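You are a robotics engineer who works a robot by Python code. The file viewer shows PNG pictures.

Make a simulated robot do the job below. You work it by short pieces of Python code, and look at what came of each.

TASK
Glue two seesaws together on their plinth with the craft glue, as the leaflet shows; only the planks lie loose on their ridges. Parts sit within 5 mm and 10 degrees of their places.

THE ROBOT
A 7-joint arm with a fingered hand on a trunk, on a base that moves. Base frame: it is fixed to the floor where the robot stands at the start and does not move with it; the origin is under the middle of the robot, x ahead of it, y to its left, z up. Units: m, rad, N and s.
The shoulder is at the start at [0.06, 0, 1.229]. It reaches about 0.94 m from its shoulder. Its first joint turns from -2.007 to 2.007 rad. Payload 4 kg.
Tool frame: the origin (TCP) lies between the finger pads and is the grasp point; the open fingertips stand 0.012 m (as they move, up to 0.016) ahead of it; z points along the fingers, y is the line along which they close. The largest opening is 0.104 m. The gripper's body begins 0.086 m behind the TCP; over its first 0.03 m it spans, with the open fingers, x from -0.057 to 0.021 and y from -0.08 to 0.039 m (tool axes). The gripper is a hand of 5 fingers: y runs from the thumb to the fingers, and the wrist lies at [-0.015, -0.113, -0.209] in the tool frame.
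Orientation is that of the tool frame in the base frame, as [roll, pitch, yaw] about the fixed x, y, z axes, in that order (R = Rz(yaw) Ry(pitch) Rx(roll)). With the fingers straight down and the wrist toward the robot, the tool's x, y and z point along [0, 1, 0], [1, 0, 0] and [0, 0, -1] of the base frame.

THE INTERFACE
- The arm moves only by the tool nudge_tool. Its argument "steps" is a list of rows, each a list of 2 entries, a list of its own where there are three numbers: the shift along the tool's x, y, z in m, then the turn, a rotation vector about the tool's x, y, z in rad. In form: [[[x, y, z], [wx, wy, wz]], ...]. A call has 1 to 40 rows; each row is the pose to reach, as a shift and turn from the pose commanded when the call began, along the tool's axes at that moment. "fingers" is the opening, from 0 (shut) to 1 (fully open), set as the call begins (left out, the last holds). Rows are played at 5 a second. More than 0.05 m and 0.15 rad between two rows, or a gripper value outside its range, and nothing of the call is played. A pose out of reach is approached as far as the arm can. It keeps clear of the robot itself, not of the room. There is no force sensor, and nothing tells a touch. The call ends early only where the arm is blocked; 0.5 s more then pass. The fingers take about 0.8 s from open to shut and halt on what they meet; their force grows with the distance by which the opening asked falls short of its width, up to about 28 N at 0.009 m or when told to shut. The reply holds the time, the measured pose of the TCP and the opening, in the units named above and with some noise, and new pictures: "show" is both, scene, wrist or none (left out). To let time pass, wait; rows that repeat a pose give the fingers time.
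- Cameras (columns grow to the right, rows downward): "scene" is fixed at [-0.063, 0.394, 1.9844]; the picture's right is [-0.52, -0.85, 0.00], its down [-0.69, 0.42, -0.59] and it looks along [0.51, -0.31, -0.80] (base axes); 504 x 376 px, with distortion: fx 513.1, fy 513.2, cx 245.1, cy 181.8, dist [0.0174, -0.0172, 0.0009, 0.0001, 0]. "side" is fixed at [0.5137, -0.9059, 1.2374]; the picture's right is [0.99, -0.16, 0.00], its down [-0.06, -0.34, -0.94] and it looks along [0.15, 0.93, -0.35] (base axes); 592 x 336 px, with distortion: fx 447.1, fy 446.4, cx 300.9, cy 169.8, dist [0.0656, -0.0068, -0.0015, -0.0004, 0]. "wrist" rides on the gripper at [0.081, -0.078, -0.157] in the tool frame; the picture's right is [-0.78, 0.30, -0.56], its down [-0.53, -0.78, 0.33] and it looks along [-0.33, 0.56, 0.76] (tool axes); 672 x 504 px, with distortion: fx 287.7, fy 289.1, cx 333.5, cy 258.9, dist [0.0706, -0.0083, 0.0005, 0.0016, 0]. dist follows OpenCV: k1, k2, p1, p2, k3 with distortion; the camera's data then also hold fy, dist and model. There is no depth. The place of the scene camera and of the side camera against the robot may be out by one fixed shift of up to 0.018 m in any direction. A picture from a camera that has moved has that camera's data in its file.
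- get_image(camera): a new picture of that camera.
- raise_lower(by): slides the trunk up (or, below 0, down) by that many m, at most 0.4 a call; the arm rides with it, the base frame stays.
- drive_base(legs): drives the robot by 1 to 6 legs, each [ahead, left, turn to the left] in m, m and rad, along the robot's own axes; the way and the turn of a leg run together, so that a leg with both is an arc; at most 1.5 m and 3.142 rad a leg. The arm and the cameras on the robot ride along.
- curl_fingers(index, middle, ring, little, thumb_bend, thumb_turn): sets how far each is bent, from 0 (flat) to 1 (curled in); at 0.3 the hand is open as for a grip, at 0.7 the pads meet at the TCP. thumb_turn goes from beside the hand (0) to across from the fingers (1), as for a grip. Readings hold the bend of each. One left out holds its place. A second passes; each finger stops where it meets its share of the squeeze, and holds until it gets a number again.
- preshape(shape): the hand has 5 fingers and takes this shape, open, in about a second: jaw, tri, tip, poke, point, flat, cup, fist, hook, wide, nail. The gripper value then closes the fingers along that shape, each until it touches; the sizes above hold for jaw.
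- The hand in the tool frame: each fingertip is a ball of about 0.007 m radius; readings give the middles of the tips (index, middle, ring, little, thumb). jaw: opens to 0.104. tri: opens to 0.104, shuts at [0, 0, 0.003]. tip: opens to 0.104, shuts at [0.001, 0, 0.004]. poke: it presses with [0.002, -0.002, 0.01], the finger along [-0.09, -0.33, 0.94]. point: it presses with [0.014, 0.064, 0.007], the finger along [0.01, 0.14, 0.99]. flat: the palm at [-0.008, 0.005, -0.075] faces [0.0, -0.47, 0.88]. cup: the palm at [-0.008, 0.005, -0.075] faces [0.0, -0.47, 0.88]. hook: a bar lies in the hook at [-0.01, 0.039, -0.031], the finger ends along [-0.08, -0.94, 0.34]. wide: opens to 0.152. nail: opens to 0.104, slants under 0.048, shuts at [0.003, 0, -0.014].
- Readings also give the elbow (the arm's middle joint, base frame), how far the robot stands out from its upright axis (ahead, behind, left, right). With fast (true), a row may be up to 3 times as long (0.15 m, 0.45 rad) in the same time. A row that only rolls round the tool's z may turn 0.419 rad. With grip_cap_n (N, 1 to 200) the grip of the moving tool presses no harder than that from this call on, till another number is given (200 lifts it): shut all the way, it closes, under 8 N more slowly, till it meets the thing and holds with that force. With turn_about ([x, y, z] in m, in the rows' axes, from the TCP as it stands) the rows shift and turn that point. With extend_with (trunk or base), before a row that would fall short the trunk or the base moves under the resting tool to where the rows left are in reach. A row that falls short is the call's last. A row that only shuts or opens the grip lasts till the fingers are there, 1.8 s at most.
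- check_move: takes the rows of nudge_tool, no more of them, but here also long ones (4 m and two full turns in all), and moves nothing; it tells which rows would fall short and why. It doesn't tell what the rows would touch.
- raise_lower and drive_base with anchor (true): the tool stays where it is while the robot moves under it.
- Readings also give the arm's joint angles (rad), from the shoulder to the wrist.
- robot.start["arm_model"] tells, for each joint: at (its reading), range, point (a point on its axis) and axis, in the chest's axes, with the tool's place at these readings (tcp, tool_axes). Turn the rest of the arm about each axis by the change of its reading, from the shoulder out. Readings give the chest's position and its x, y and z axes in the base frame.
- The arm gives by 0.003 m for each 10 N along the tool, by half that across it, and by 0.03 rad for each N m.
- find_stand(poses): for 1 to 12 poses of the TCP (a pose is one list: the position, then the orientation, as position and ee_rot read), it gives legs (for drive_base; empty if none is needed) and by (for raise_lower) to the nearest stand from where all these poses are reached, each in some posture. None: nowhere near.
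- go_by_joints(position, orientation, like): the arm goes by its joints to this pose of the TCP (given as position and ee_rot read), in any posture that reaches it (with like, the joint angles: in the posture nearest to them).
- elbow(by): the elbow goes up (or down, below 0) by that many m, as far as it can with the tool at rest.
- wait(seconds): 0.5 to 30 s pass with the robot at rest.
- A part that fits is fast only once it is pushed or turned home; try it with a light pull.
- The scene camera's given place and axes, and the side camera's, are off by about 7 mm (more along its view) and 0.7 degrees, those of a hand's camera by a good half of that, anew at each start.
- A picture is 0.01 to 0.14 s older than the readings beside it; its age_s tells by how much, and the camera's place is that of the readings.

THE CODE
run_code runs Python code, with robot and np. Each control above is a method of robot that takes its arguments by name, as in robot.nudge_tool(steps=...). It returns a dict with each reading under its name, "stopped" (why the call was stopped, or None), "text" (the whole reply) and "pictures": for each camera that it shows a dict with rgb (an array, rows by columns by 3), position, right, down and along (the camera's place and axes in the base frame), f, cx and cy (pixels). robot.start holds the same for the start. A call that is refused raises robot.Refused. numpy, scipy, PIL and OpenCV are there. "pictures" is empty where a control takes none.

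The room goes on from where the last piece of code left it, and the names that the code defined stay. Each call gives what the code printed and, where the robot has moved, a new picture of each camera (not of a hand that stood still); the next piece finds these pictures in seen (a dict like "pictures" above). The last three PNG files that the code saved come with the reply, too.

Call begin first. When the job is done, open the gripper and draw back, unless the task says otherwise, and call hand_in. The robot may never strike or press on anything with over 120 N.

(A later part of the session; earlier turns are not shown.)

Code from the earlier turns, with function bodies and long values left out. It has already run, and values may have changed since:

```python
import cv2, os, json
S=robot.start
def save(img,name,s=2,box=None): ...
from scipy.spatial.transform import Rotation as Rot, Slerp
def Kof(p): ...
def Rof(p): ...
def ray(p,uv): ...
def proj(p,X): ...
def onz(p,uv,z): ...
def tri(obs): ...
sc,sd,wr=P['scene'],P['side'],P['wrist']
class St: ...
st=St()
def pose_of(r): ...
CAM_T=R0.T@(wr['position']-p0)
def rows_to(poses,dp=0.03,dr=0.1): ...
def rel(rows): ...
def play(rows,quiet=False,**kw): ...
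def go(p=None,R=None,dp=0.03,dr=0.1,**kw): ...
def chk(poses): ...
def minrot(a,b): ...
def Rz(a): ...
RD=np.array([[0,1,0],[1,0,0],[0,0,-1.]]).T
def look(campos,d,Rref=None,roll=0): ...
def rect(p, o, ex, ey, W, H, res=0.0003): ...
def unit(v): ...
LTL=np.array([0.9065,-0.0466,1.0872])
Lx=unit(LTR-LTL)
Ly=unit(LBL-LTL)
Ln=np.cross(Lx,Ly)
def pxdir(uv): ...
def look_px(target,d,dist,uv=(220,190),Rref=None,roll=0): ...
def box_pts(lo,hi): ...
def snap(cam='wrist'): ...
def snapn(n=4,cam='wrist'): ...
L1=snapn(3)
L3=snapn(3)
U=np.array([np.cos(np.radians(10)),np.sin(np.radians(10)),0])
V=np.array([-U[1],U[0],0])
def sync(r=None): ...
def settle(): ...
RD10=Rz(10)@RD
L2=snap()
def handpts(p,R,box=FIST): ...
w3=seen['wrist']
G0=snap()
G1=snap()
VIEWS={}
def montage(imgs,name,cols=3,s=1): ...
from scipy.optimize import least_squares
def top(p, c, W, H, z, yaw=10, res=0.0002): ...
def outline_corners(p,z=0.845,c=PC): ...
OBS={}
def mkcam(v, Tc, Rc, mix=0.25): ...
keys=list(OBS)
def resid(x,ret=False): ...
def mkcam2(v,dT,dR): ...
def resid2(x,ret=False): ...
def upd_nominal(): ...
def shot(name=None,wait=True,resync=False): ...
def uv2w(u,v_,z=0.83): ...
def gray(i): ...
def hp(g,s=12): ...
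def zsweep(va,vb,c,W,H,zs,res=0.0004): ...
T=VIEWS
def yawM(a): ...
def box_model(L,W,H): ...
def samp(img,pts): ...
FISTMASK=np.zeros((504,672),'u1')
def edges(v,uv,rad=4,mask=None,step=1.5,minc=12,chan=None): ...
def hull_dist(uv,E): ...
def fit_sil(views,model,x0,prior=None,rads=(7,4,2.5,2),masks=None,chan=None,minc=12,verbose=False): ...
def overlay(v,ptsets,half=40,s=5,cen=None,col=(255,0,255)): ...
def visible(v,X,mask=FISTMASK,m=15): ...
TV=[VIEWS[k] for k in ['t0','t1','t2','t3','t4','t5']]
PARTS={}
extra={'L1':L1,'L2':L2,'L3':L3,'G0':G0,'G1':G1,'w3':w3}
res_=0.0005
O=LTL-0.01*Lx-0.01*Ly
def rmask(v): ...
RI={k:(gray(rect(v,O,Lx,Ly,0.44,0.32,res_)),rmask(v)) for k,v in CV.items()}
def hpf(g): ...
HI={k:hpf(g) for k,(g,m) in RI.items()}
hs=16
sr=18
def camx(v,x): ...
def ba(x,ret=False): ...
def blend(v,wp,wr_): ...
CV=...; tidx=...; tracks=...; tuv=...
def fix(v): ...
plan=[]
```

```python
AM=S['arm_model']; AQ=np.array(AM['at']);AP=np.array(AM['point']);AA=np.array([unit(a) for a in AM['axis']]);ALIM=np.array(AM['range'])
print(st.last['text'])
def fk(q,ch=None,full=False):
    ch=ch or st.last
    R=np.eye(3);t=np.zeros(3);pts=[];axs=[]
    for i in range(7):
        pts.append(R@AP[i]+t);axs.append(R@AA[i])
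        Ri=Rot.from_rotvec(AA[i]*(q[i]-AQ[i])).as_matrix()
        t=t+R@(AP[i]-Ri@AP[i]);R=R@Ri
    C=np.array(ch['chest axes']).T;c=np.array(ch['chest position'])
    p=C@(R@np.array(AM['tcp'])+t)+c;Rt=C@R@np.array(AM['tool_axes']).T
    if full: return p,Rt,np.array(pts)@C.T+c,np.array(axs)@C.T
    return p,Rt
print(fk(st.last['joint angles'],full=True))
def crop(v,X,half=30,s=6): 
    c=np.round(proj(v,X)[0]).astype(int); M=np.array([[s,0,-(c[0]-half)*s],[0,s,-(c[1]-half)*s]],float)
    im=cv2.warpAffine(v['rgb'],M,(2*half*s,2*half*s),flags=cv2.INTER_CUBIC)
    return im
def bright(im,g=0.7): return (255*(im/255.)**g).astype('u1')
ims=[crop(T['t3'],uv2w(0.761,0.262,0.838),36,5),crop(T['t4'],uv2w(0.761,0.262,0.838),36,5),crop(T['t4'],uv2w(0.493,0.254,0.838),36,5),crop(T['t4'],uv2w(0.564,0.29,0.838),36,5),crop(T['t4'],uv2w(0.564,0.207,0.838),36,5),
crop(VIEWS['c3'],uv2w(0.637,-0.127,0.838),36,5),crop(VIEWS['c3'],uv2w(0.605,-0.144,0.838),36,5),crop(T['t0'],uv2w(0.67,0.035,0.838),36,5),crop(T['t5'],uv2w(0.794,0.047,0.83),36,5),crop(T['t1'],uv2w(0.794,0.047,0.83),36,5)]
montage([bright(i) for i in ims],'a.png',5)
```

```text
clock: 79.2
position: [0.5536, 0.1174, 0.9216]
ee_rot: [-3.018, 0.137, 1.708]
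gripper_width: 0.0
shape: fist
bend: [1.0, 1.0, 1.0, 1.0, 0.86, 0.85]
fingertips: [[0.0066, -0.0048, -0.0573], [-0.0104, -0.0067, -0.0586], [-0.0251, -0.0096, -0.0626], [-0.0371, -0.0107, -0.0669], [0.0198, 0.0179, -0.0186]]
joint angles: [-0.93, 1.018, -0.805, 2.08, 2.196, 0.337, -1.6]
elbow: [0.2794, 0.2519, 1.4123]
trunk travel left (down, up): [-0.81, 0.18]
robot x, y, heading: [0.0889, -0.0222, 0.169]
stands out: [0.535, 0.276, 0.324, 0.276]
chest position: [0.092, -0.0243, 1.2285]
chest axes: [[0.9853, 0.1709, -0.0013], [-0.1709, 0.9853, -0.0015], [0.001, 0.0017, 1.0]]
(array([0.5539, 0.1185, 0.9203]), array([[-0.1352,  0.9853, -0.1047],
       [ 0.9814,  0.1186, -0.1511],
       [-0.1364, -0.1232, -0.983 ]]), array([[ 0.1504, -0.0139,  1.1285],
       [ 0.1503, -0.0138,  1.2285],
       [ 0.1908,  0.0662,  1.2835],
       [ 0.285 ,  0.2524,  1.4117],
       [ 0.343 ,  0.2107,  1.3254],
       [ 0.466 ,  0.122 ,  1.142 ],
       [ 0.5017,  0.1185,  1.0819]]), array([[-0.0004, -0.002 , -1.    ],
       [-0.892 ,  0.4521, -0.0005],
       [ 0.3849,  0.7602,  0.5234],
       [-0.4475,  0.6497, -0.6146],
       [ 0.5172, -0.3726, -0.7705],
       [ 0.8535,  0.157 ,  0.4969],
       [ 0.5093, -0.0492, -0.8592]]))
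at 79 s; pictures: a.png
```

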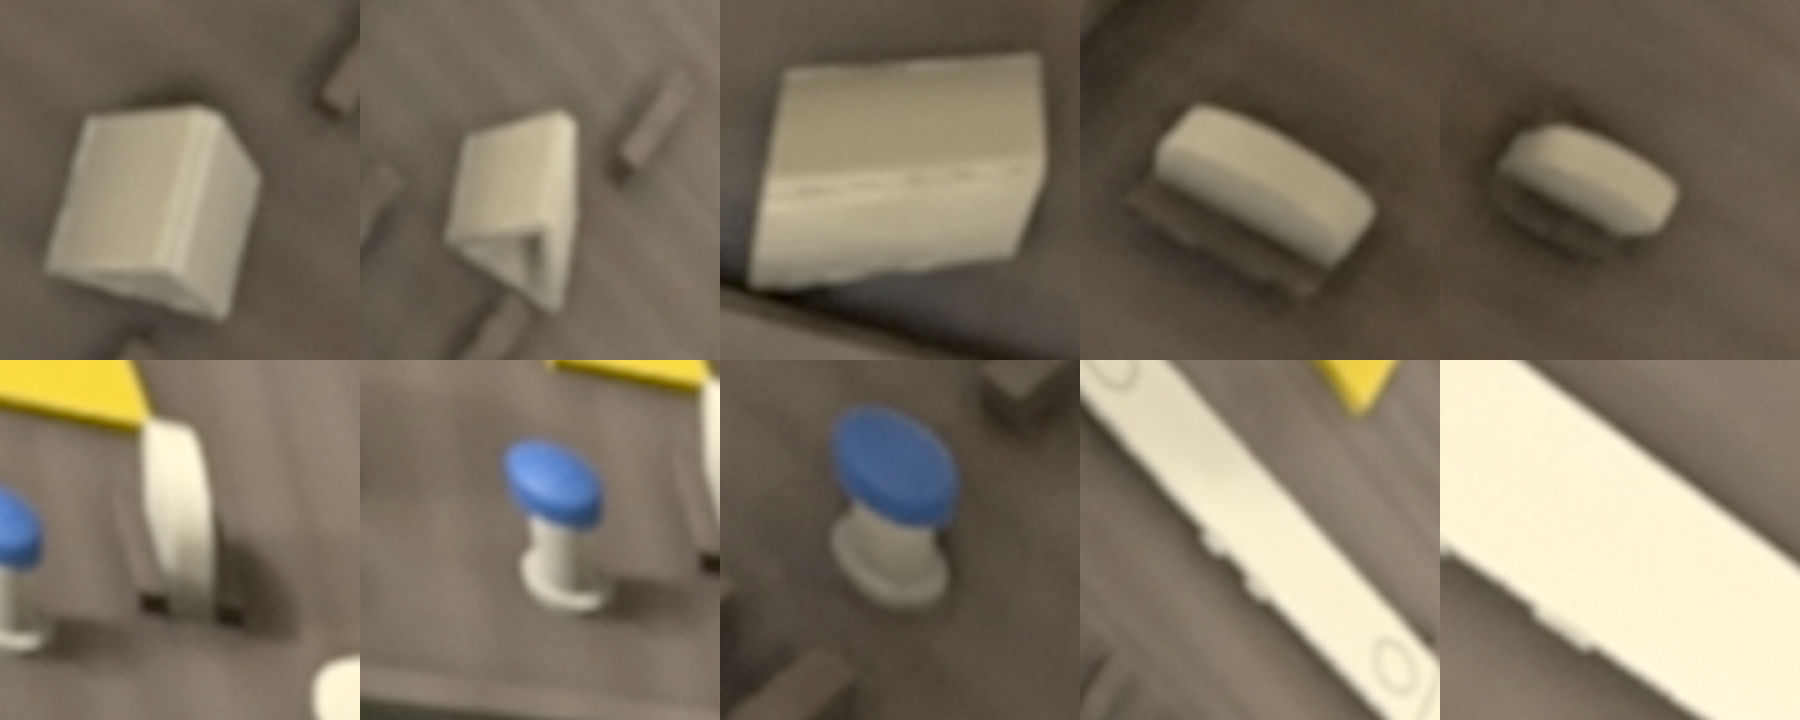

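```python
go([0.55,0.0,1.0],RD10); go([0.55,-0.30,1.03]); r=go([0.58,-0.52,1.02],Rz(0)@RD); print(r['joint angles'],r['elbow'])
def grip(f,n=1,**kw): 
    return play([(st.p,st.R)]*n,fingers=float(f),quiet=True,**kw)
ims=[];imw=[];TAB={}
for shp in ['nail','tip','tri']:
    r=robot.preshape(shape=shp); TAB[shp]=[]
    for w in [0.06,0.045,0.035,0.025,0.012,0.006]:
        r=grip(w/0.104); r=settle()
        t=np.array(r['fingertips']); TAB[shp].append((w,r['gripper_width'],t,r['bend']))
        print(shp,w,r['gripper_width'],'idx',t[0],'thumb',t[4],'mid',t[1],'ring',t[2])
        if w in(0.035,0.025):
            a=snap('side'); ims.append(crop(a,st.p+[-0.02,0,0.05],90,2)); imw.append(snap('wrist')['rgb'][150:450,200:500])
montage(ims,'a.png',3,1.5); montage(imw,'b.png',3,1.8)
```

```text
t 80.7 pos [0.5481 0.0004 1.0004] err mm [-1.9  0.4  0.4] rot 0.0052 w 0.0
t 83.5 pos [ 0.549  -0.2995  1.0311] err mm [-1.   0.5  1.1] rot 0.0043 w 0.0
t 86.4 pos [ 0.5794 -0.5213  1.0219] err mm [-0.6 -1.3  1.9] rot 0.0047 w 0.0
[0.745, 1.307, -1.08, 1.038, 1.749, 1.311, -1.662] [0.4371, -0.1992, 1.3229]
nail 0.06 0.0598 idx [ 0.0005  0.037  -0.0046] thumb [ 0.0001 -0.0384 -0.0064] mid [-0.0093 -0.0035 -0.0474] ring [-0.0248 -0.0066 -0.0553]
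nail 0.045 0.0446 idx [ 0.0011  0.0295 -0.0142] thumb [ 0.0012 -0.0306 -0.0149] mid [-0.0093 -0.0035 -0.0474] ring [-0.0248 -0.0066 -0.0553]
nail 0.035 0.0344 idx [ 0.0021  0.0236 -0.0139] thumb [ 0.0014 -0.0251 -0.0149] mid [-0.0093 -0.0035 -0.0474] ring [-0.0248 -0.0066 -0.0553]
nail 0.025 0.0242 idx [ 0.002   0.0202 -0.0144] thumb [ 0.002  -0.0196 -0.0149] mid [-0.0093 -0.0035 -0.0474] ring [-0.0248 -0.0066 -0.0553]
nail 0.012 0.0122 idx [ 0.0036  0.0133 -0.0125] thumb [ 0.0037 -0.0136 -0.0156] mid [-0.0093 -0.0035 -0.0474] ring [-0.0248 -0.0066 -0.0553]
nail 0.006 0.0063 idx [ 0.0037  0.01   -0.0138] thumb [ 0.0033 -0.0112 -0.0145] mid [-0.0093 -0.0043 -0.0469] ring [-0.025  -0.0065 -0.0551]
tip 0.06 0.0595 idx [0.     0.0368 0.0039] thumb [-0.0001 -0.0373  0.0032] mid [-0.0093 -0.0043 -0.0469] ring [-0.025  -0.0065 -0.0551]
tip 0.045 0.0446 idx [0.0001 0.0291 0.0044] thumb [-0.0002 -0.0303  0.0029] mid [-0.0093 -0.0043 -0.0469] ring [-0.025  -0.0065 -0.0551]
tip 0.035 0.0332 idx [0.0002 0.0241 0.0041] thumb [-0.0001 -0.0258  0.0029] mid [-0.0093 -0.0043 -0.0469] ring [-0.025  -0.0065 -0.0551]
tip 0.025 0.0237 idx [0.0001 0.0199 0.0043] thumb [-0.0003 -0.0205  0.0027] mid [-0.0093 -0.0043 -0.0469] ring [-0.025  -0.0065 -0.0551]
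tip 0.012 0.012 idx [0.0008 0.0123 0.004 ] thumb [ 0.0005 -0.0134  0.0029] mid [-0.0093 -0.0043 -0.0469] ring [-0.025  -0.0065 -0.0551]
tip 0.006 0.0052 idx [0.0007 0.0099 0.0041] thumb [-0.0003 -0.0099  0.0036] mid [-0.0093 -0.0043 -0.0469] ring [-0.0251 -0.007  -0.0562]
tri 0.06 0.059 idx [0.0085 0.0365 0.0037] thumb [-0.0002 -0.0374  0.0032] mid [-0.0092  0.0376  0.0034] ring [-0.025  -0.0074 -0.0545]
tri 0.045 0.0439 idx [0.009  0.0285 0.0042] thumb [ 0.0001 -0.0303  0.0022] mid [-0.0091  0.0285  0.0036] ring [-0.025  -0.0074 -0.0545]
tri 0.035 0.0353 idx [0.0088 0.0243 0.0042] thumb [-0.0003 -0.0252  0.0034] mid [-0.0091  0.0241  0.0037] ring [-0.0258 -0.0073 -0.0561]
tri 0.025 0.0257 idx [0.009  0.0199 0.0033] thumb [ 0.0006 -0.0212  0.0027] mid [-0.0091  0.0194  0.0027] ring [-0.0249 -0.0068 -0.0548]
tri 0.012 0.0115 idx [0.0079 0.0119 0.0036] thumb [ 0.0001 -0.0148  0.0029] mid [-0.0089  0.0129  0.0047] ring [-0.0247 -0.0076 -0.0553]
tri 0.006 0.0066 idx [0.0082 0.0092 0.0043] thumb [-0.0006 -0.0108  0.0034] mid [-0.0094  0.0101  0.0044] ring [-0.0252 -0.007  -0.0565]
at 120 s; pictures: scene, wrist, side, a.png, b.png
```

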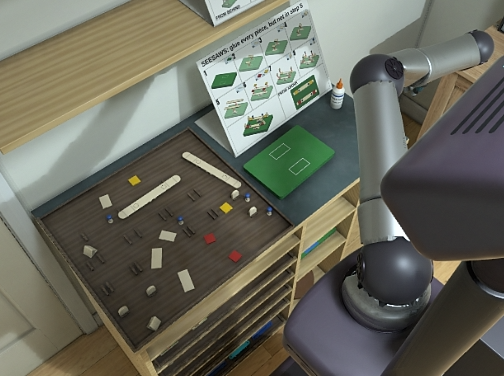

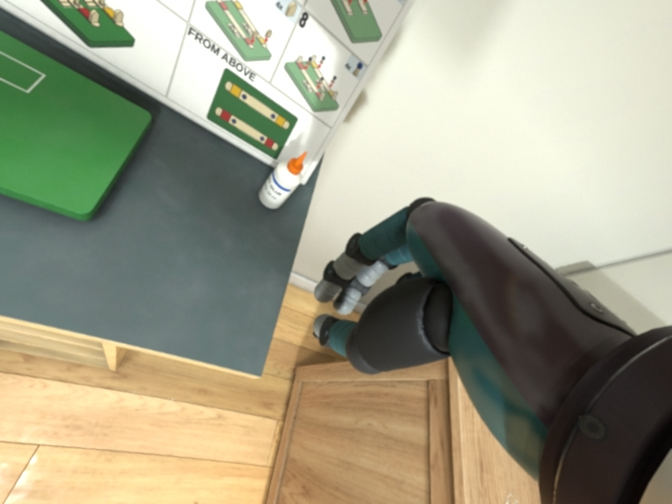

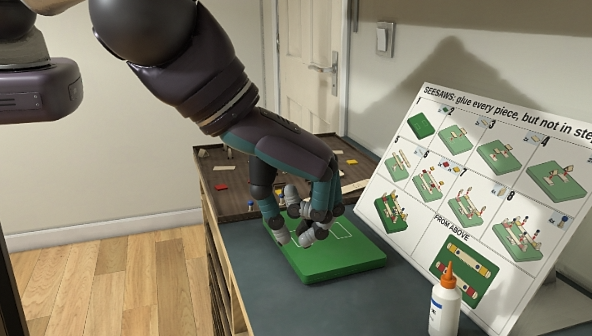

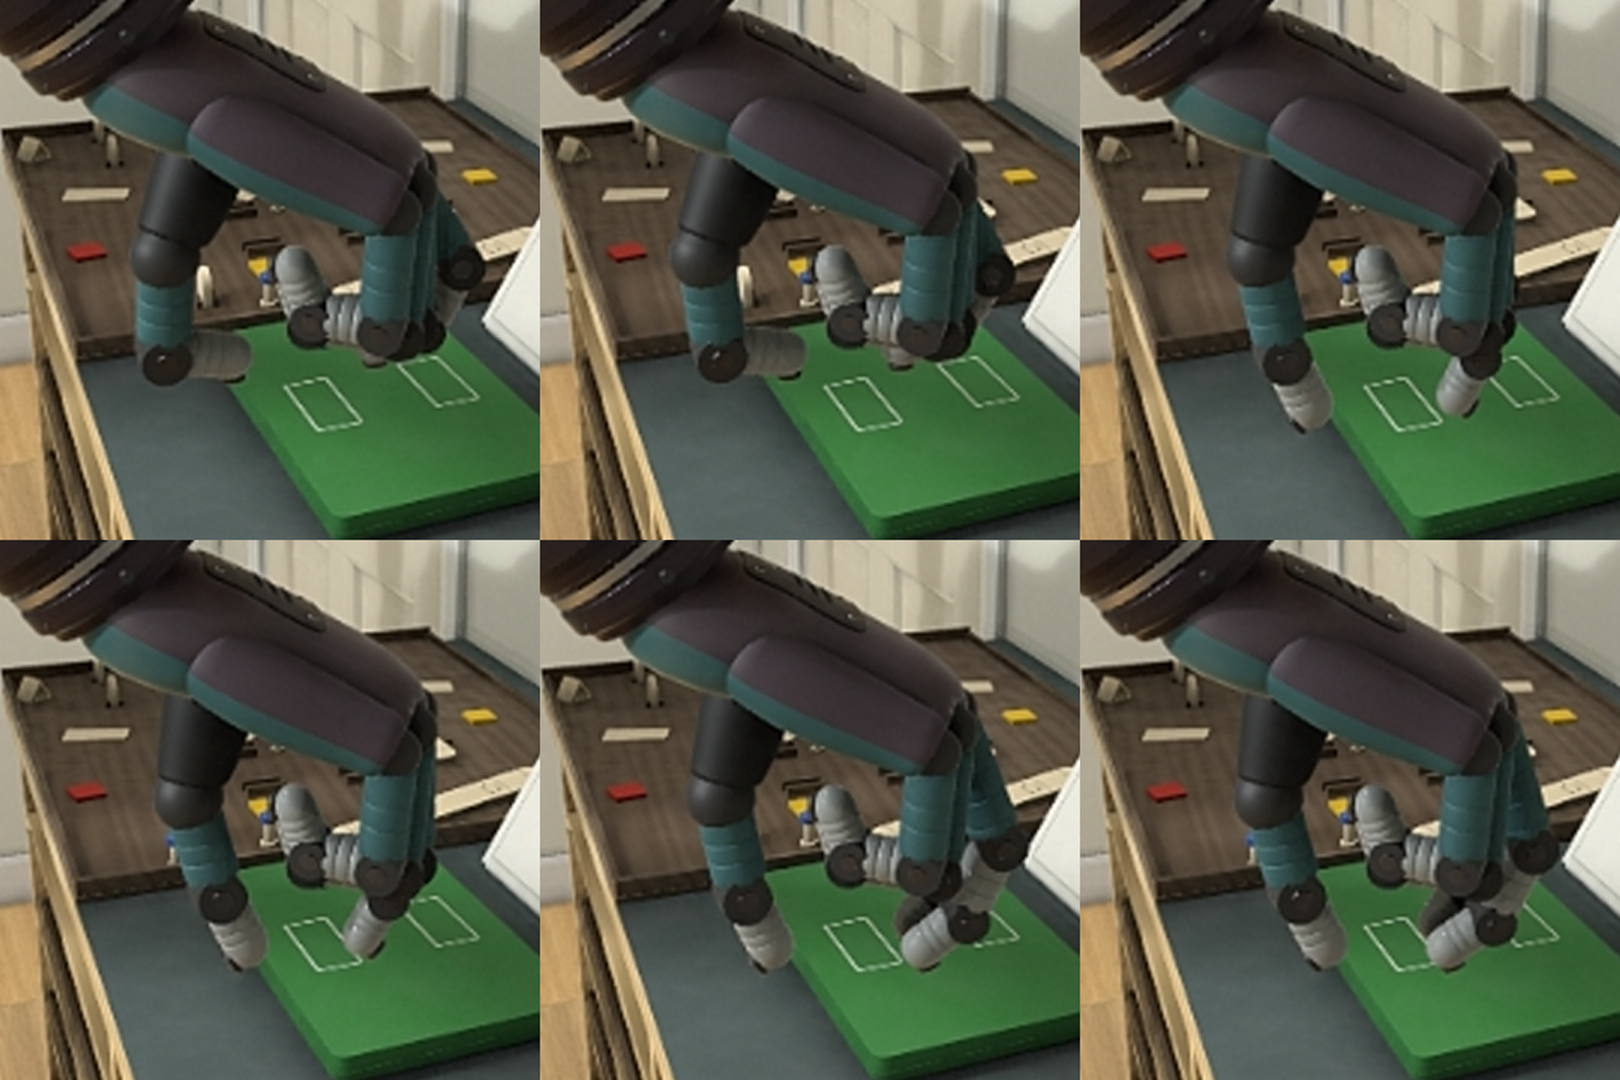

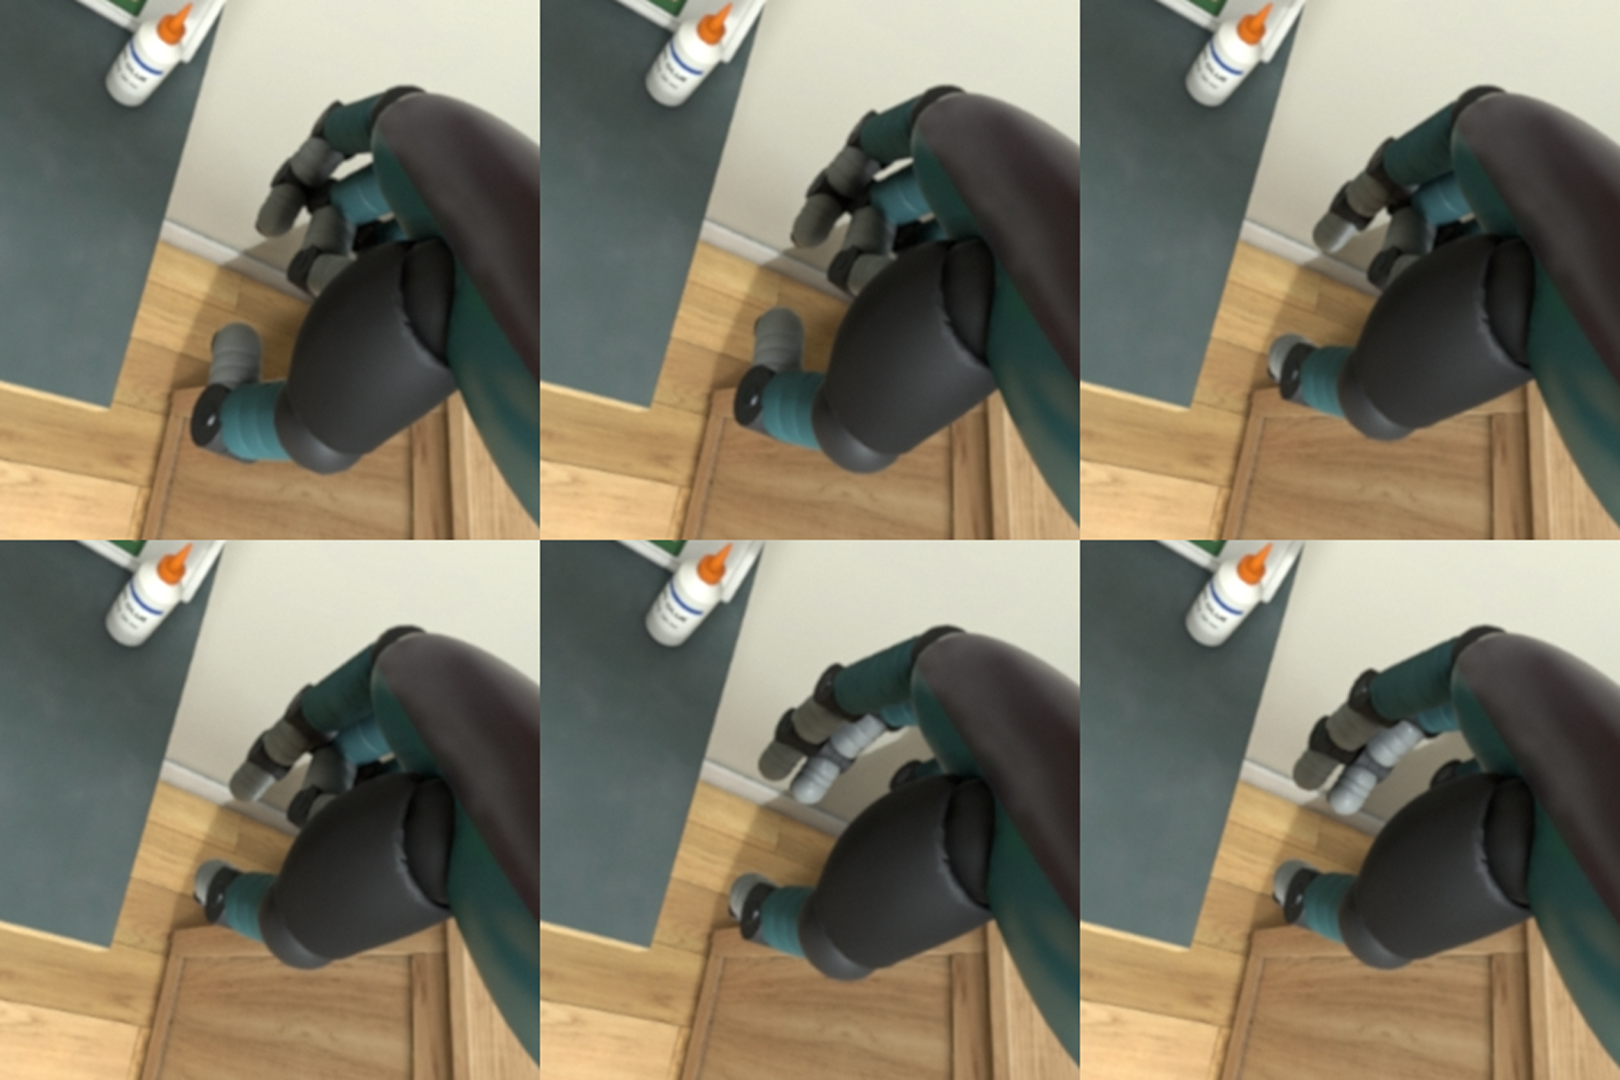

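```python
Xs=np.array([tri([(VIEWS[k],OBS[k][i]) for k in keys])[0] for i in range(8)]); print(Xs)
ZP=Xs[:,2].mean()
OF,ON=Xs[:4].mean(0),Xs[4:].mean(0); OF[2]=ON[2]=ZP; PC=(OF+ON)/2
ax=unit(Xs[0]-Xs[1]+Xs[3]-Xs[2]+Xs[4]-Xs[5]+Xs[7]-Xs[6]); TH=np.degrees(np.arctan2(*(OF-ON)[[1,0]]))
print('ZP',ZP,'far',OF,'near',ON,np.linalg.norm(OF-ON),'yaw',TH,np.degrees(np.arctan2(ax[1],ax[0]))-90)
# plinth body
def rrect(L,W,r,n=5):
    return np.array([[sx*(L/2-r)+sx*r*np.cos(a),sy*(W/2-r)+sy*r*np.sin(a)] for sx in(1,-1) for sy in(1,-1) for a in np.linspace(0,np.pi/2,n)])
def prism(xy,z0,z1): return np.vstack([np.c_[xy,np.full(len(xy),z0)],np.c_[xy,np.full(len(xy),z1)]])
def m_pl(x): return prism(rrect(x[3],x[4],0.007),ZP-x[5],ZP)@yawM(x[2]).T+[x[0],x[1],0]
x,rms=fit_sil([VIEWS[k] for k in keys],m_pl,[PC[0],PC[1],np.radians(102.1),0.23,0.152,0.02],prior=[.01,.01,.1,.01,.01,.01],masks=FISTMASK,chan=[-1,2,-1])
print('plinth',x,np.degrees(x[2]),rms); PLX=x
for k,x0 in PARTS.items():
    vs=[v for v in TV if visible(v,x0[:3])]; Lk={'s':.04,'l':.056}.get(k[0],.025); Hk=0.002 if k[0] in 'sl' else 0.003
    def model(x): return box_model(Lk,.025,Hk)@yawM(x[3]).T+[x[0],x[1],x[2]-Hk]
    x,rms=fit_sil(vs,model,x0[:4],prior=[.01,.01,.01,.3],masks=FISTMASK,chan=[1,0,0]); print(k,x[:3],round(np.degrees(x[3]),1),rms); PARTS[k]=x
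ims=[]
def m_plank(x): return prism(rrect(x[4],x[5],x[5]/2-1e-4,9),-x[6],0)@(yawM(x[3])@Rot.from_euler('y',x[7]).as_matrix()).T+x[:3]
for k,c,yw,vs in [('pA',uv2w(0.79,0.047,0.835),100,['t1','t2','t5','t0']),('pB',uv2w(0.748,-0.133,0.835),22,['t1','t0','c3','c4'])]:
    vs=[VIEWS[i] for i in vs]
    x,rms=fit_sil(vs,m_plank,[*c,np.radians(yw),0.2,0.025,0.003,0],prior=[.01,.01,.01,.3,.01,.005,.002,.05],masks=FISTMASK,rads=(9,7,4,2.5,2)); print(k,x[:3],np.degrees(x[[3,7]]),x[4:7]*1000,rms); PARTS[k]=x
    ims+=[overlay(v,[m_plank(x)],half=130,s=2) for v in vs[:3]]
montage(ims,'a.png',3)
```

```text
[[ 0.7146 -0.1668  0.8425]
 [ 0.7265 -0.2235  0.8427]
 [ 0.7    -0.2291  0.8426]
 [ 0.6881 -0.1724  0.8425]
 [ 0.6402 -0.1825  0.8424]
 [ 0.6521 -0.2392  0.8426]
 [ 0.6257 -0.2448  0.8426]
 [ 0.6137 -0.188   0.8423]]
ZP 0.8425270116814134 far [ 0.7073 -0.1979  0.8425] near [ 0.6329 -0.2136  0.8425] 0.07604234948699995 yaw 11.90028207612687 11.863048987376672
plinth [ 0.6706 -0.2058  1.7797  0.2286  0.1489  0.0195] 101.96941595146393 [(510, 0.26), (513, 0.36), (674, 0.6), (637, 0.48), (569, 0.77), (512, 0.61), (422, 0.66)]
sA [0.8234 0.2952 0.8299] -6.1 [(85, 0.2), (54, 0.24)]
sB [0.6366 0.2023 0.831 ] 44.1 [(131, 0.25), (87, 0.33), (83, 0.6)]
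lA [0.5941 0.2539 0.8298] -27.8 [(153, 0.33), (146, 0.25)]
lB [0.5008 0.2205 0.8288] -8.9 [(112, 0.27), (194, 0.14)]
yA [0.8462 0.1997 0.8301] 7.3 [(95, 0.46), (48, 0.17)]
yB [0.6311 0.0295 0.8311] 13.1 [(69, 0.2), (126, 0.31), (68, 0.91)]
rA [0.5722 0.113  0.8309] -8.3 [(127, 0.2), (61, 0.57)]
rB [0.4926 0.0834 0.8302] 19.5 [(53, 0.92), (77, 0.34)]
pA [0.7693 0.1866 0.8368] [100.3047  -0.2547] [200.88    25.2713   2.02  ] [(349, 0.23), (227, 0.43), (257, 0.19), (158, 0.1)]
pB [ 0.7622 -0.0009  0.8375] [23.5203 -1.9929] [197.3789  19.9779   9.2174] [(318, 0.23), (216, 0.86), (213, 0.55), (199, 0.85)]
at 120 s; pictures: a.png
```

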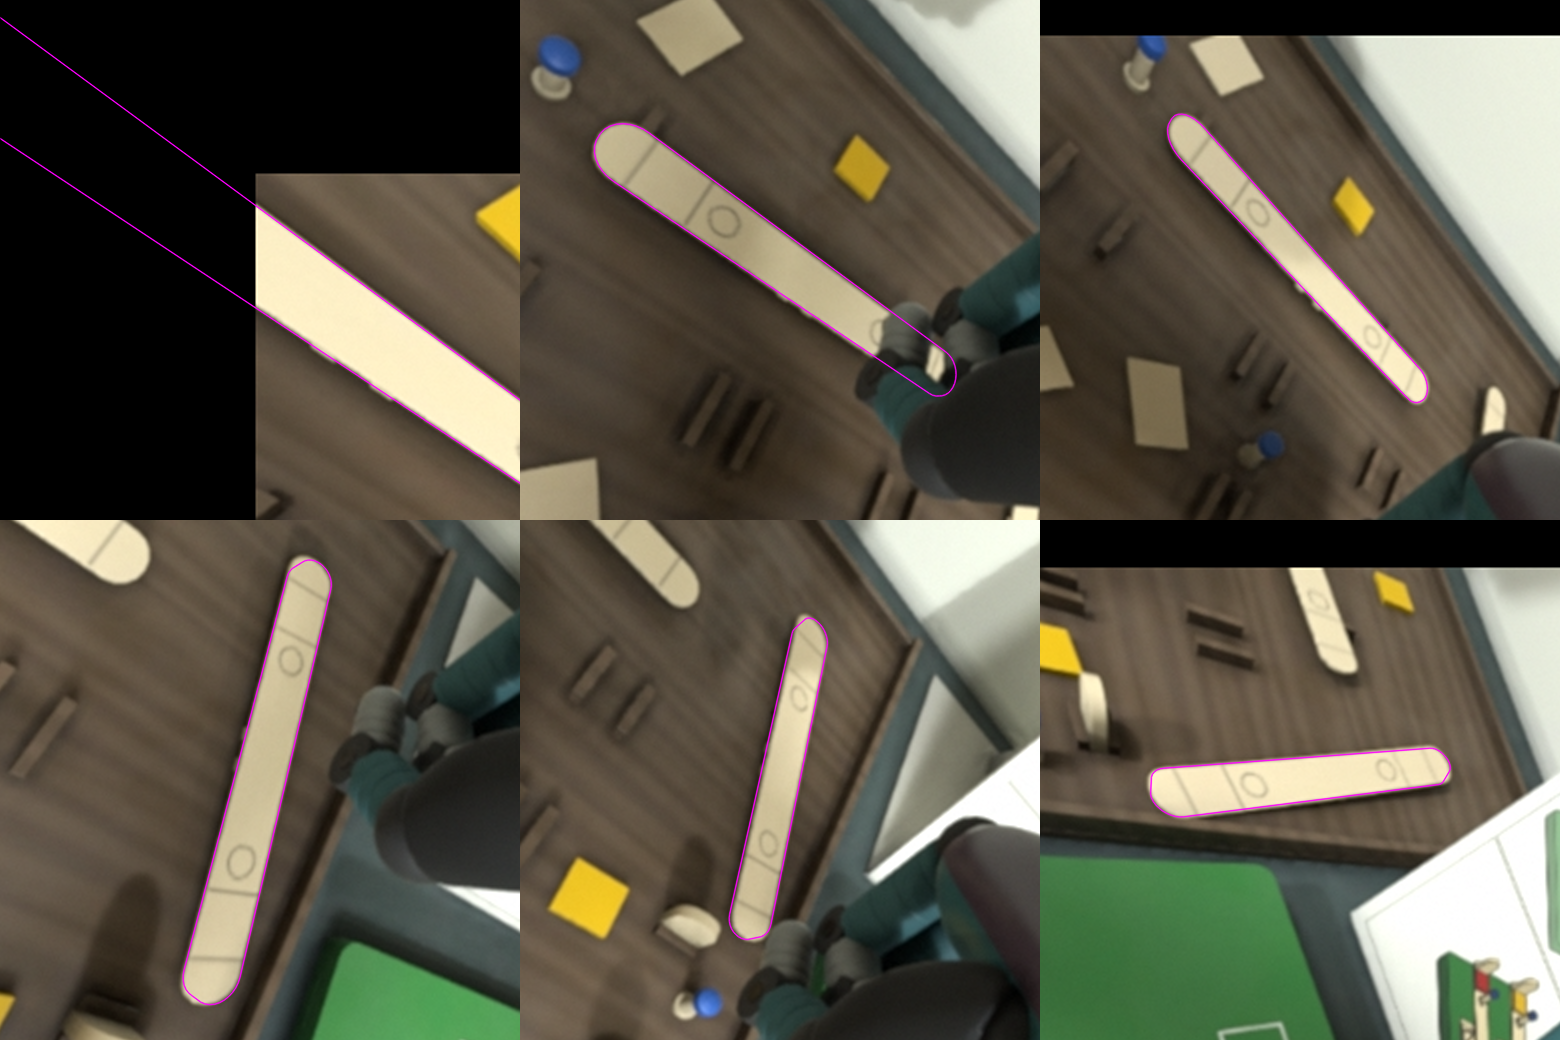

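```python
TH=11.9; EU=np.array([np.cos(np.radians(TH)),np.sin(np.radians(TH)),0]); EV=np.array([-EU[1],EU[0],0]); EZ=np.array([0,0,1.])
ZT=0.8275
def polymask(poly,d=5):
    m=np.zeros((504,672),'u1'); cv2.fillPoly(m,[np.array(poly,np.int32)],1); return cv2.dilate(m,np.ones((d,d),'u1'))
BODY=[(380,205),(420,195),(440,197),(520,232),(672,330),(672,504),(535,504),(445,355),(400,410),(375,416),(335,408),(304,398),(304,365),(314,355)]
NAIL35=polymask([(340,272),(343,255),(365,225)]+BODY+[(315,335),(330,327),(345,335),(348,358),(360,335),(356,295),(365,280),(355,284)])
NAIL25=polymask([(337,279),(341,260),(363,228)]+BODY+[(316,328),(331,319),(346,328),(349,352),(360,335),(356,295),(365,283),(352,290)])
def HR(th): return Rz(th)@RD
def flat_model(k):
    Lk={'s':.04,'l':.056}.get(k[0],.025); Hk=0.002 if k[0] in 'sl' else 0.003
    return Lk,Hk,box_model(Lk,.025,Hk)
def fit_flat(k,v,x0,z0,mask,rads=(8,6,4,2.5,2),chan=[1,0,0]):
    Lk,Hk,B=flat_model(k)
    model=lambda x: B@yawM(x[2]).T+[x[0],x[1],z0]
    x,rms=fit_sil([v],model,x0,prior=[.01,.01,.3],masks=mask,chan=chan,rads=rads)
    return x,rms,model(x)
r=robot.preshape(shape='nail'); grip(0.035/0.104)
go([0.55,-0.25,1.0],HR(10)); 
k='lB'; x=PARTS[k]; th=np.degrees(x[3])+90
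NOFF=np.array([0.002,-0.0005,0])
print(chk([(np.array([0.53,0.05,0.97]),HR(40)),(np.array([x[0],x[1],0.95]),HR(th)),(np.array([x[0],x[1],0.82]),HR(th))]))
```

```text
t 126.7 pos [ 0.5503 -0.2507  1.0015] err mm [ 0.3 -0.7  1.5] rot 0.0072 w 0.0355
every row is in reach
fingertips at the last pose, as now bent (base frame): [[0.502, 0.245, 0.835], [0.508, 0.215, 0.868], [0.524, 0.21, 0.876], [0.534, 0.207, 0.883], [0.494, 0.195, 0.836]]
at 127 s; pictures: scene, wrist, side
```

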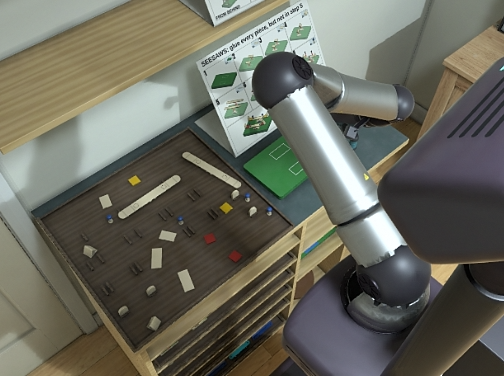

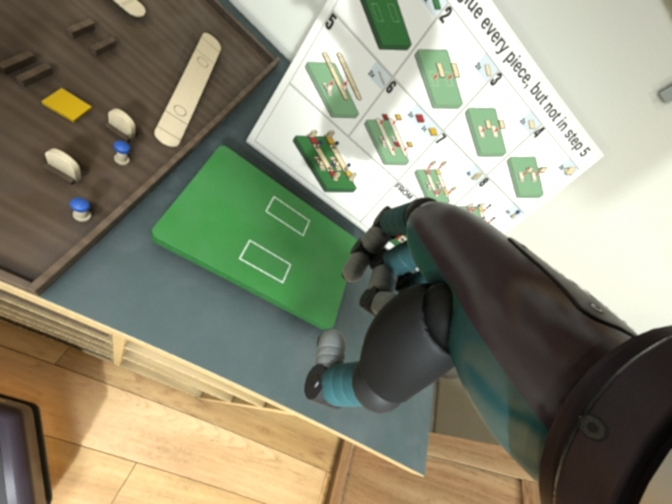

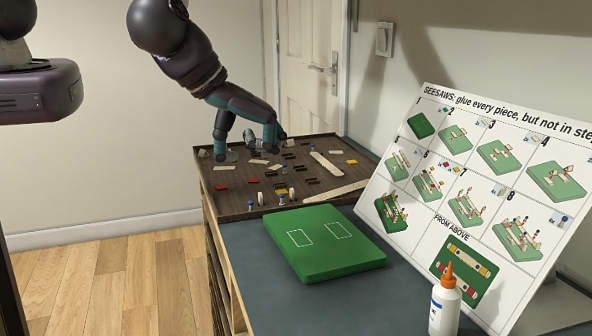

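```python
play(rows_to([(np.array([0.53,0.05,0.97]),HR(40)),(np.array([x[0],x[1],0.93])-HR(th)@NOFF,HR(th))]))
assert st.ok
v=shot(resync=True)
go(np.array([x[0],x[1],0.865])-HR(th)@NOFF,HR(th),dp=0.015)
v=shot('lB0',resync=True); print(st.last['joint angles'],st.last['elbow'])
xf,rms,M=fit_flat(k,v,x[[0,1,3]],ZT,NAIL35); print(xf,np.degrees(xf[2]),rms,'was',x)
montage([overlay(v,[M],half=110,s=4)],'a.png',1)
```

```text
t 131.6 pos [0.5025 0.2206 0.9305] err mm [-0.4 -0.1  0.5] rot 0.0062 w 0.0355
t 133.7 pos [0.503  0.2215 0.8653] err mm [0.1 0.8 0.3] rot 0.0023 w 0.0355
[-0.745, 1.19, -0.674, 1.923, 2.004, 1.105, -2.564] [0.3436, 0.2429, 1.3585]
[ 0.4996  0.221  -0.1568] -8.98172986747343 [(104, 0.2)] was [ 0.5008  0.2205  0.8288 -0.1546]
at 134 s; pictures: scene, wrist, side, a.png
```

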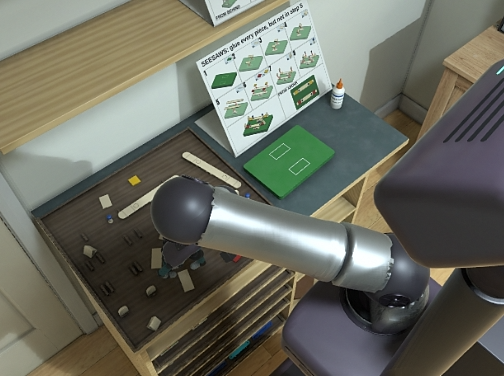

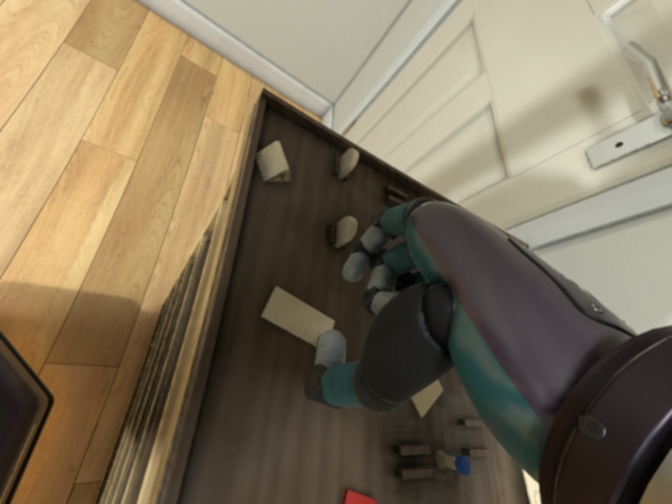

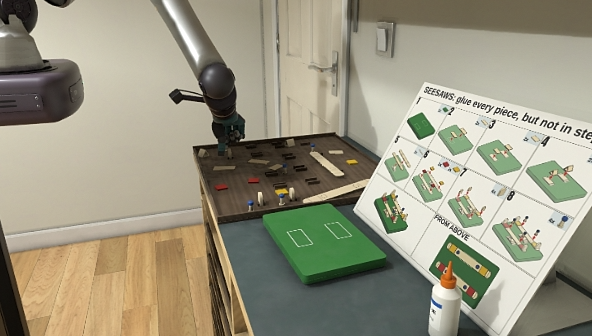

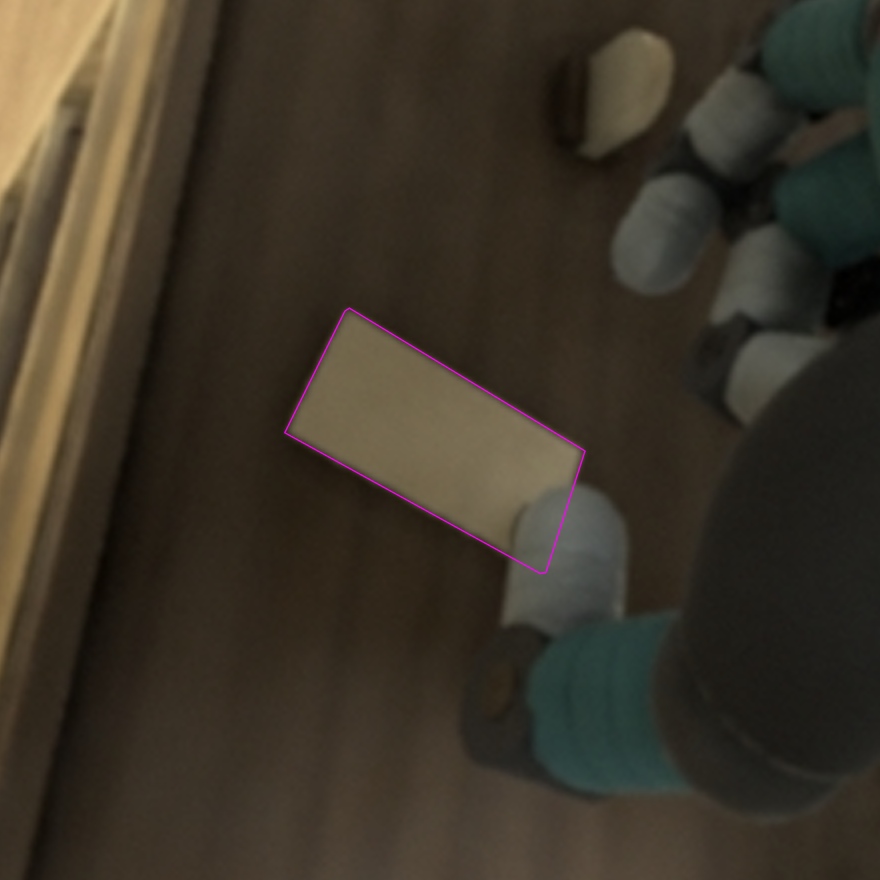

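```python
def shift_roi(a,b,box):
    x0,y0,x1,y1=box; A=gray(a['rgb'])[y0:y1,x0:x1];B=gray(b['rgb'])[y0-4:y1+4,x0-4:x1+4]
    s=4;A=cv2.resize(A,None,fx=s,fy=s,interpolation=cv2.INTER_CUBIC);B=cv2.resize(B,None,fx=s,fy=s,interpolation=cv2.INTER_CUBIC)
    cc=cv2.matchTemplate(B,A,cv2.TM_CCOEFF_NORMED); j,i=np.unravel_index(cc.argmax(),cc.shape)
    if 0<i<cc.shape[1]-1 and 0<j<cc.shape[0]-1:
        dx=0.5*(cc[j,i-1]-cc[j,i+1])/(cc[j,i-1]-2*cc[j,i]+cc[j,i+1]); dy=0.5*(cc[j-1,i]-cc[j+1,i])/(cc[j-1,i]-2*cc[j,i]+cc[j+1,i])
    else: dx=dy=0
    return np.round([(i+dx)/s-4,(j+dy)/s-4],2)
th=np.degrees(xf[2])+90; base=np.array([xf[0],xf[1],0])-HR(th)@NOFF
go(base+[0,0,0.828],HR(th),dp=0.01)
v0=shot(); prev=v0; log=[]
for z in np.arange(0.827,0.8165,-0.001):
    go(base+[0,0,z],quiet=True); v=shot(); 
    sh=shift_roi(prev,v,(230,150,300,230))
    print(round(z,4),'meas',v['p'][2].round(4),'tcp',v['tp'][2],'bg',sh,'thumb',shift_roi(v0,v,(308,362,345,400)),'idx',shift_roi(v0,v,(350,232,385,275)),v['tips'][[0,4],2])
    log.append(v); prev=v
    if v['p'][2]-z>0.002 or abs(shift_roi(v0,v,(308,362,345,400))).max()>1.5: break
montage([bright(crop(log[0],st.p,70,5)),bright(crop(v,st.p,70,5))],'a.png',2)
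```

```text
t 135.6 pos [0.5034 0.221  0.8286] err mm [ 1.7 -0.2  0.6] rot 0.0029 w 0.0355
0.827 meas 0.8268 tcp 0.8267 bg [-0.19 -0.48] thumb [ 0.   -0.01] idx [0.02 0.01] [-0.0136 -0.0154]
0.826 meas 0.8261 tcp 0.8261 bg [1.06 0.37] thumb [-0.   -0.02] idx [ 0.01 -0.01] [-0.0136 -0.0154]
0.825 meas 0.8242 tcp 0.8235 bg [ 0.5  -1.42] thumb [ 0.05 -0.  ] idx [ 0.01 -0.02] [-0.0136 -0.0154]
0.824 meas 0.8228 tcp 0.8227 bg [-0.24 -0.26] thumb [ 0.05 -0.02] idx [ 0.01 -0.01] [-0.0136 -0.0154]
0.823 meas 0.8227 tcp 0.8232 bg [ 0.03 -0.29] thumb [ 0.05 -0.02] idx [0.01 0.  ] [-0.0136 -0.0154]
0.822 meas 0.8213 tcp 0.821 bg [ 1.74 -1.9 ] thumb [ 0.06 -0.05] idx [0.01 0.01] [-0.0136 -0.0154]
0.821 meas 0.8214 tcp 0.8211 bg [-0.02 -0.18] thumb [ 0.06 -0.05] idx [0.01 0.  ] [-0.0136 -0.0154]
0.82 meas 0.8203 tcp 0.8203 bg [0.79 0.17] thumb [ 0.06 -0.08] idx [0.07 0.05] [-0.0136 -0.0154]
0.819 meas 0.8196 tcp 0.8188 bg [ 0.24 -0.25] thumb [ 0.01 -0.1 ] idx [ 0.58 -0.11] [-0.0136 -0.0154]
0.818 meas 0.8193 tcp 0.8186 bg [0.02 0.02] thumb [-0.02 -0.08] idx [ 0.7 -0.2] [-0.0136 -0.0154]
0.817 meas 0.8202 tcp 0.8192 bg [-0.51  0.5 ] thumb [-0.01 -0.06] idx [0.43 0.17] [-0.0138 -0.0154]
at 147 s; pictures: scene, wrist, side, a.png
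```

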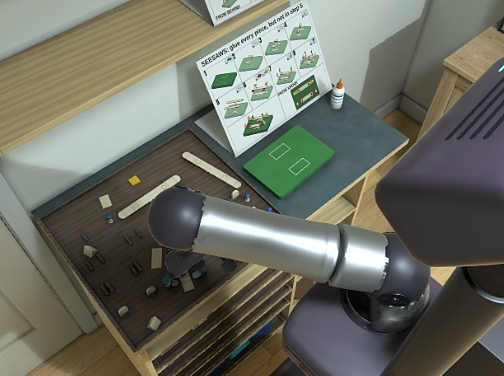

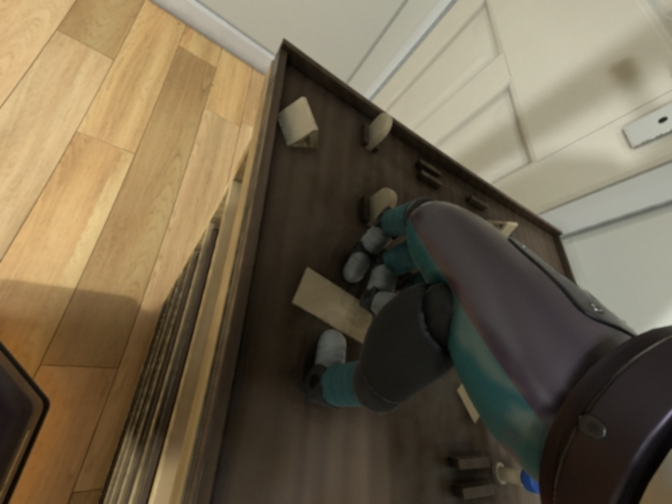

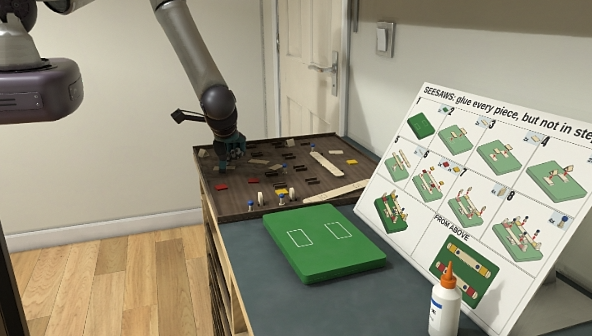

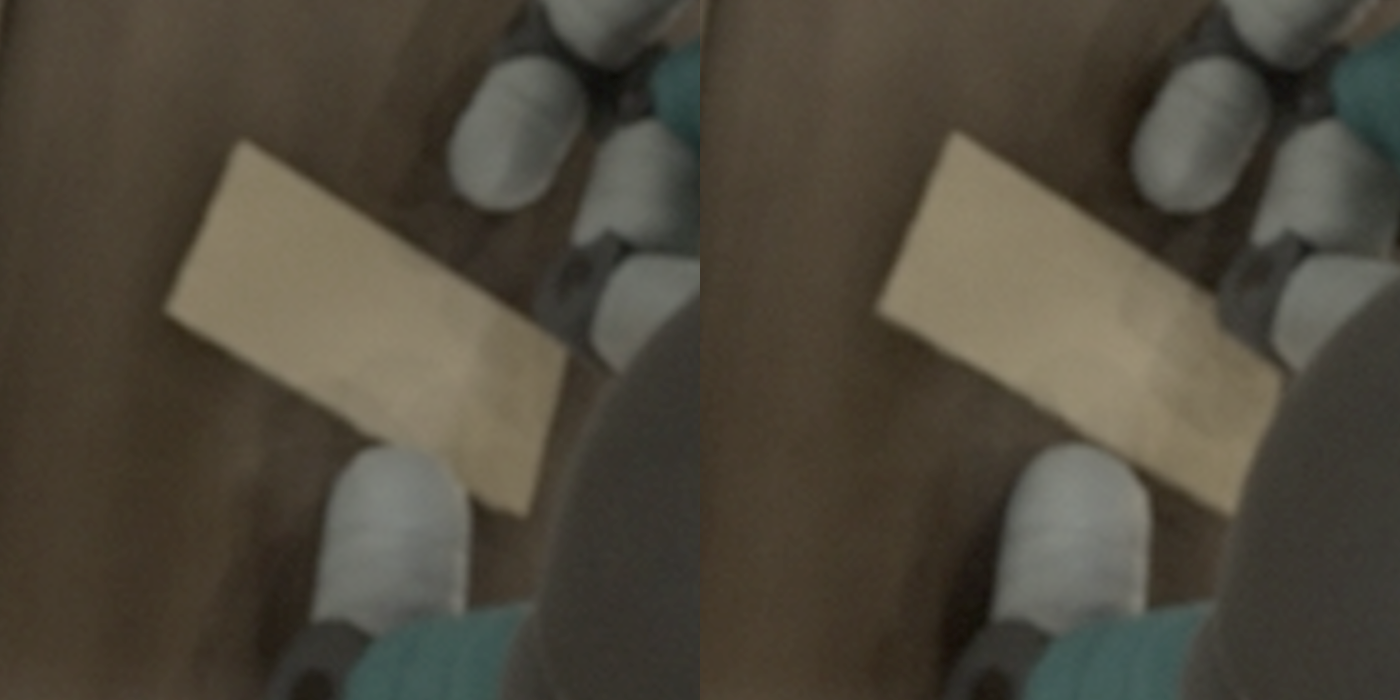

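```python
go(base+[0,0,0.8188],quiet=True)
r=grip(0,grip_cap_n=5); print(r['clock'],r['gripper_width'],np.array(r['fingertips'])[[0,4]])
v1=shot()
r=go(base+[0,0,0.851],dp=0.008); v2=shot(); print(r['gripper_width'],v2['tips'][[0,4]])
def fit_held(B,v,x0,prior,mask,chan=[1,0,0],rads=(7,5,3,2)):
    # x: position (3) and rotvec (3) in tool frame; part frame: z up = -tool z
    F=np.diag([1,-1,-1.])
    loc=lambda x: B@(Rot.from_rotvec(x[3:6]).as_matrix()@F).T+x[:3]
    model=lambda x: loc(x)@v['R'].T+v['p']
    x,rms=fit_sil([v],model,x0,prior=prior,masks=mask,chan=chan,rads=rads)
    return x,rms,model(x)
xh,rms,M=fit_held(flat_model(k)[2],v2,[0.002,0,-0.0075,0,0,0],[.005,.005,.003,.2,.2,.2],NAIL25); print(xh[:3]*1000,np.degrees(xh[3:]),rms)
montage([bright(crop(v1,v1['p'],70,5)),bright(overlay(v2,[M],70,5,cen=proj(v2,v2['p'])[0])),crop(snap('side'),st.p,35,10)],'a.png',3,0.85)
```

```text
149.0 0.0189 [[ 0.0035  0.0137 -0.0127]
 [ 0.003  -0.0219 -0.0139]]
t 151.0 pos [0.502  0.2214 0.8502] err mm [ 0.3  0.2 -0.8] rot 0.0042 w 0.0188
0.0188 [[ 0.0035  0.0137 -0.0127]
 [ 0.003  -0.0219 -0.0139]]
[ 2.7372 -3.4472 -6.9162] [-0.1627  0.0329  2.2849] [(81, 0.07)]
at 152 s; pictures: scene, wrist, side, a.png
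```

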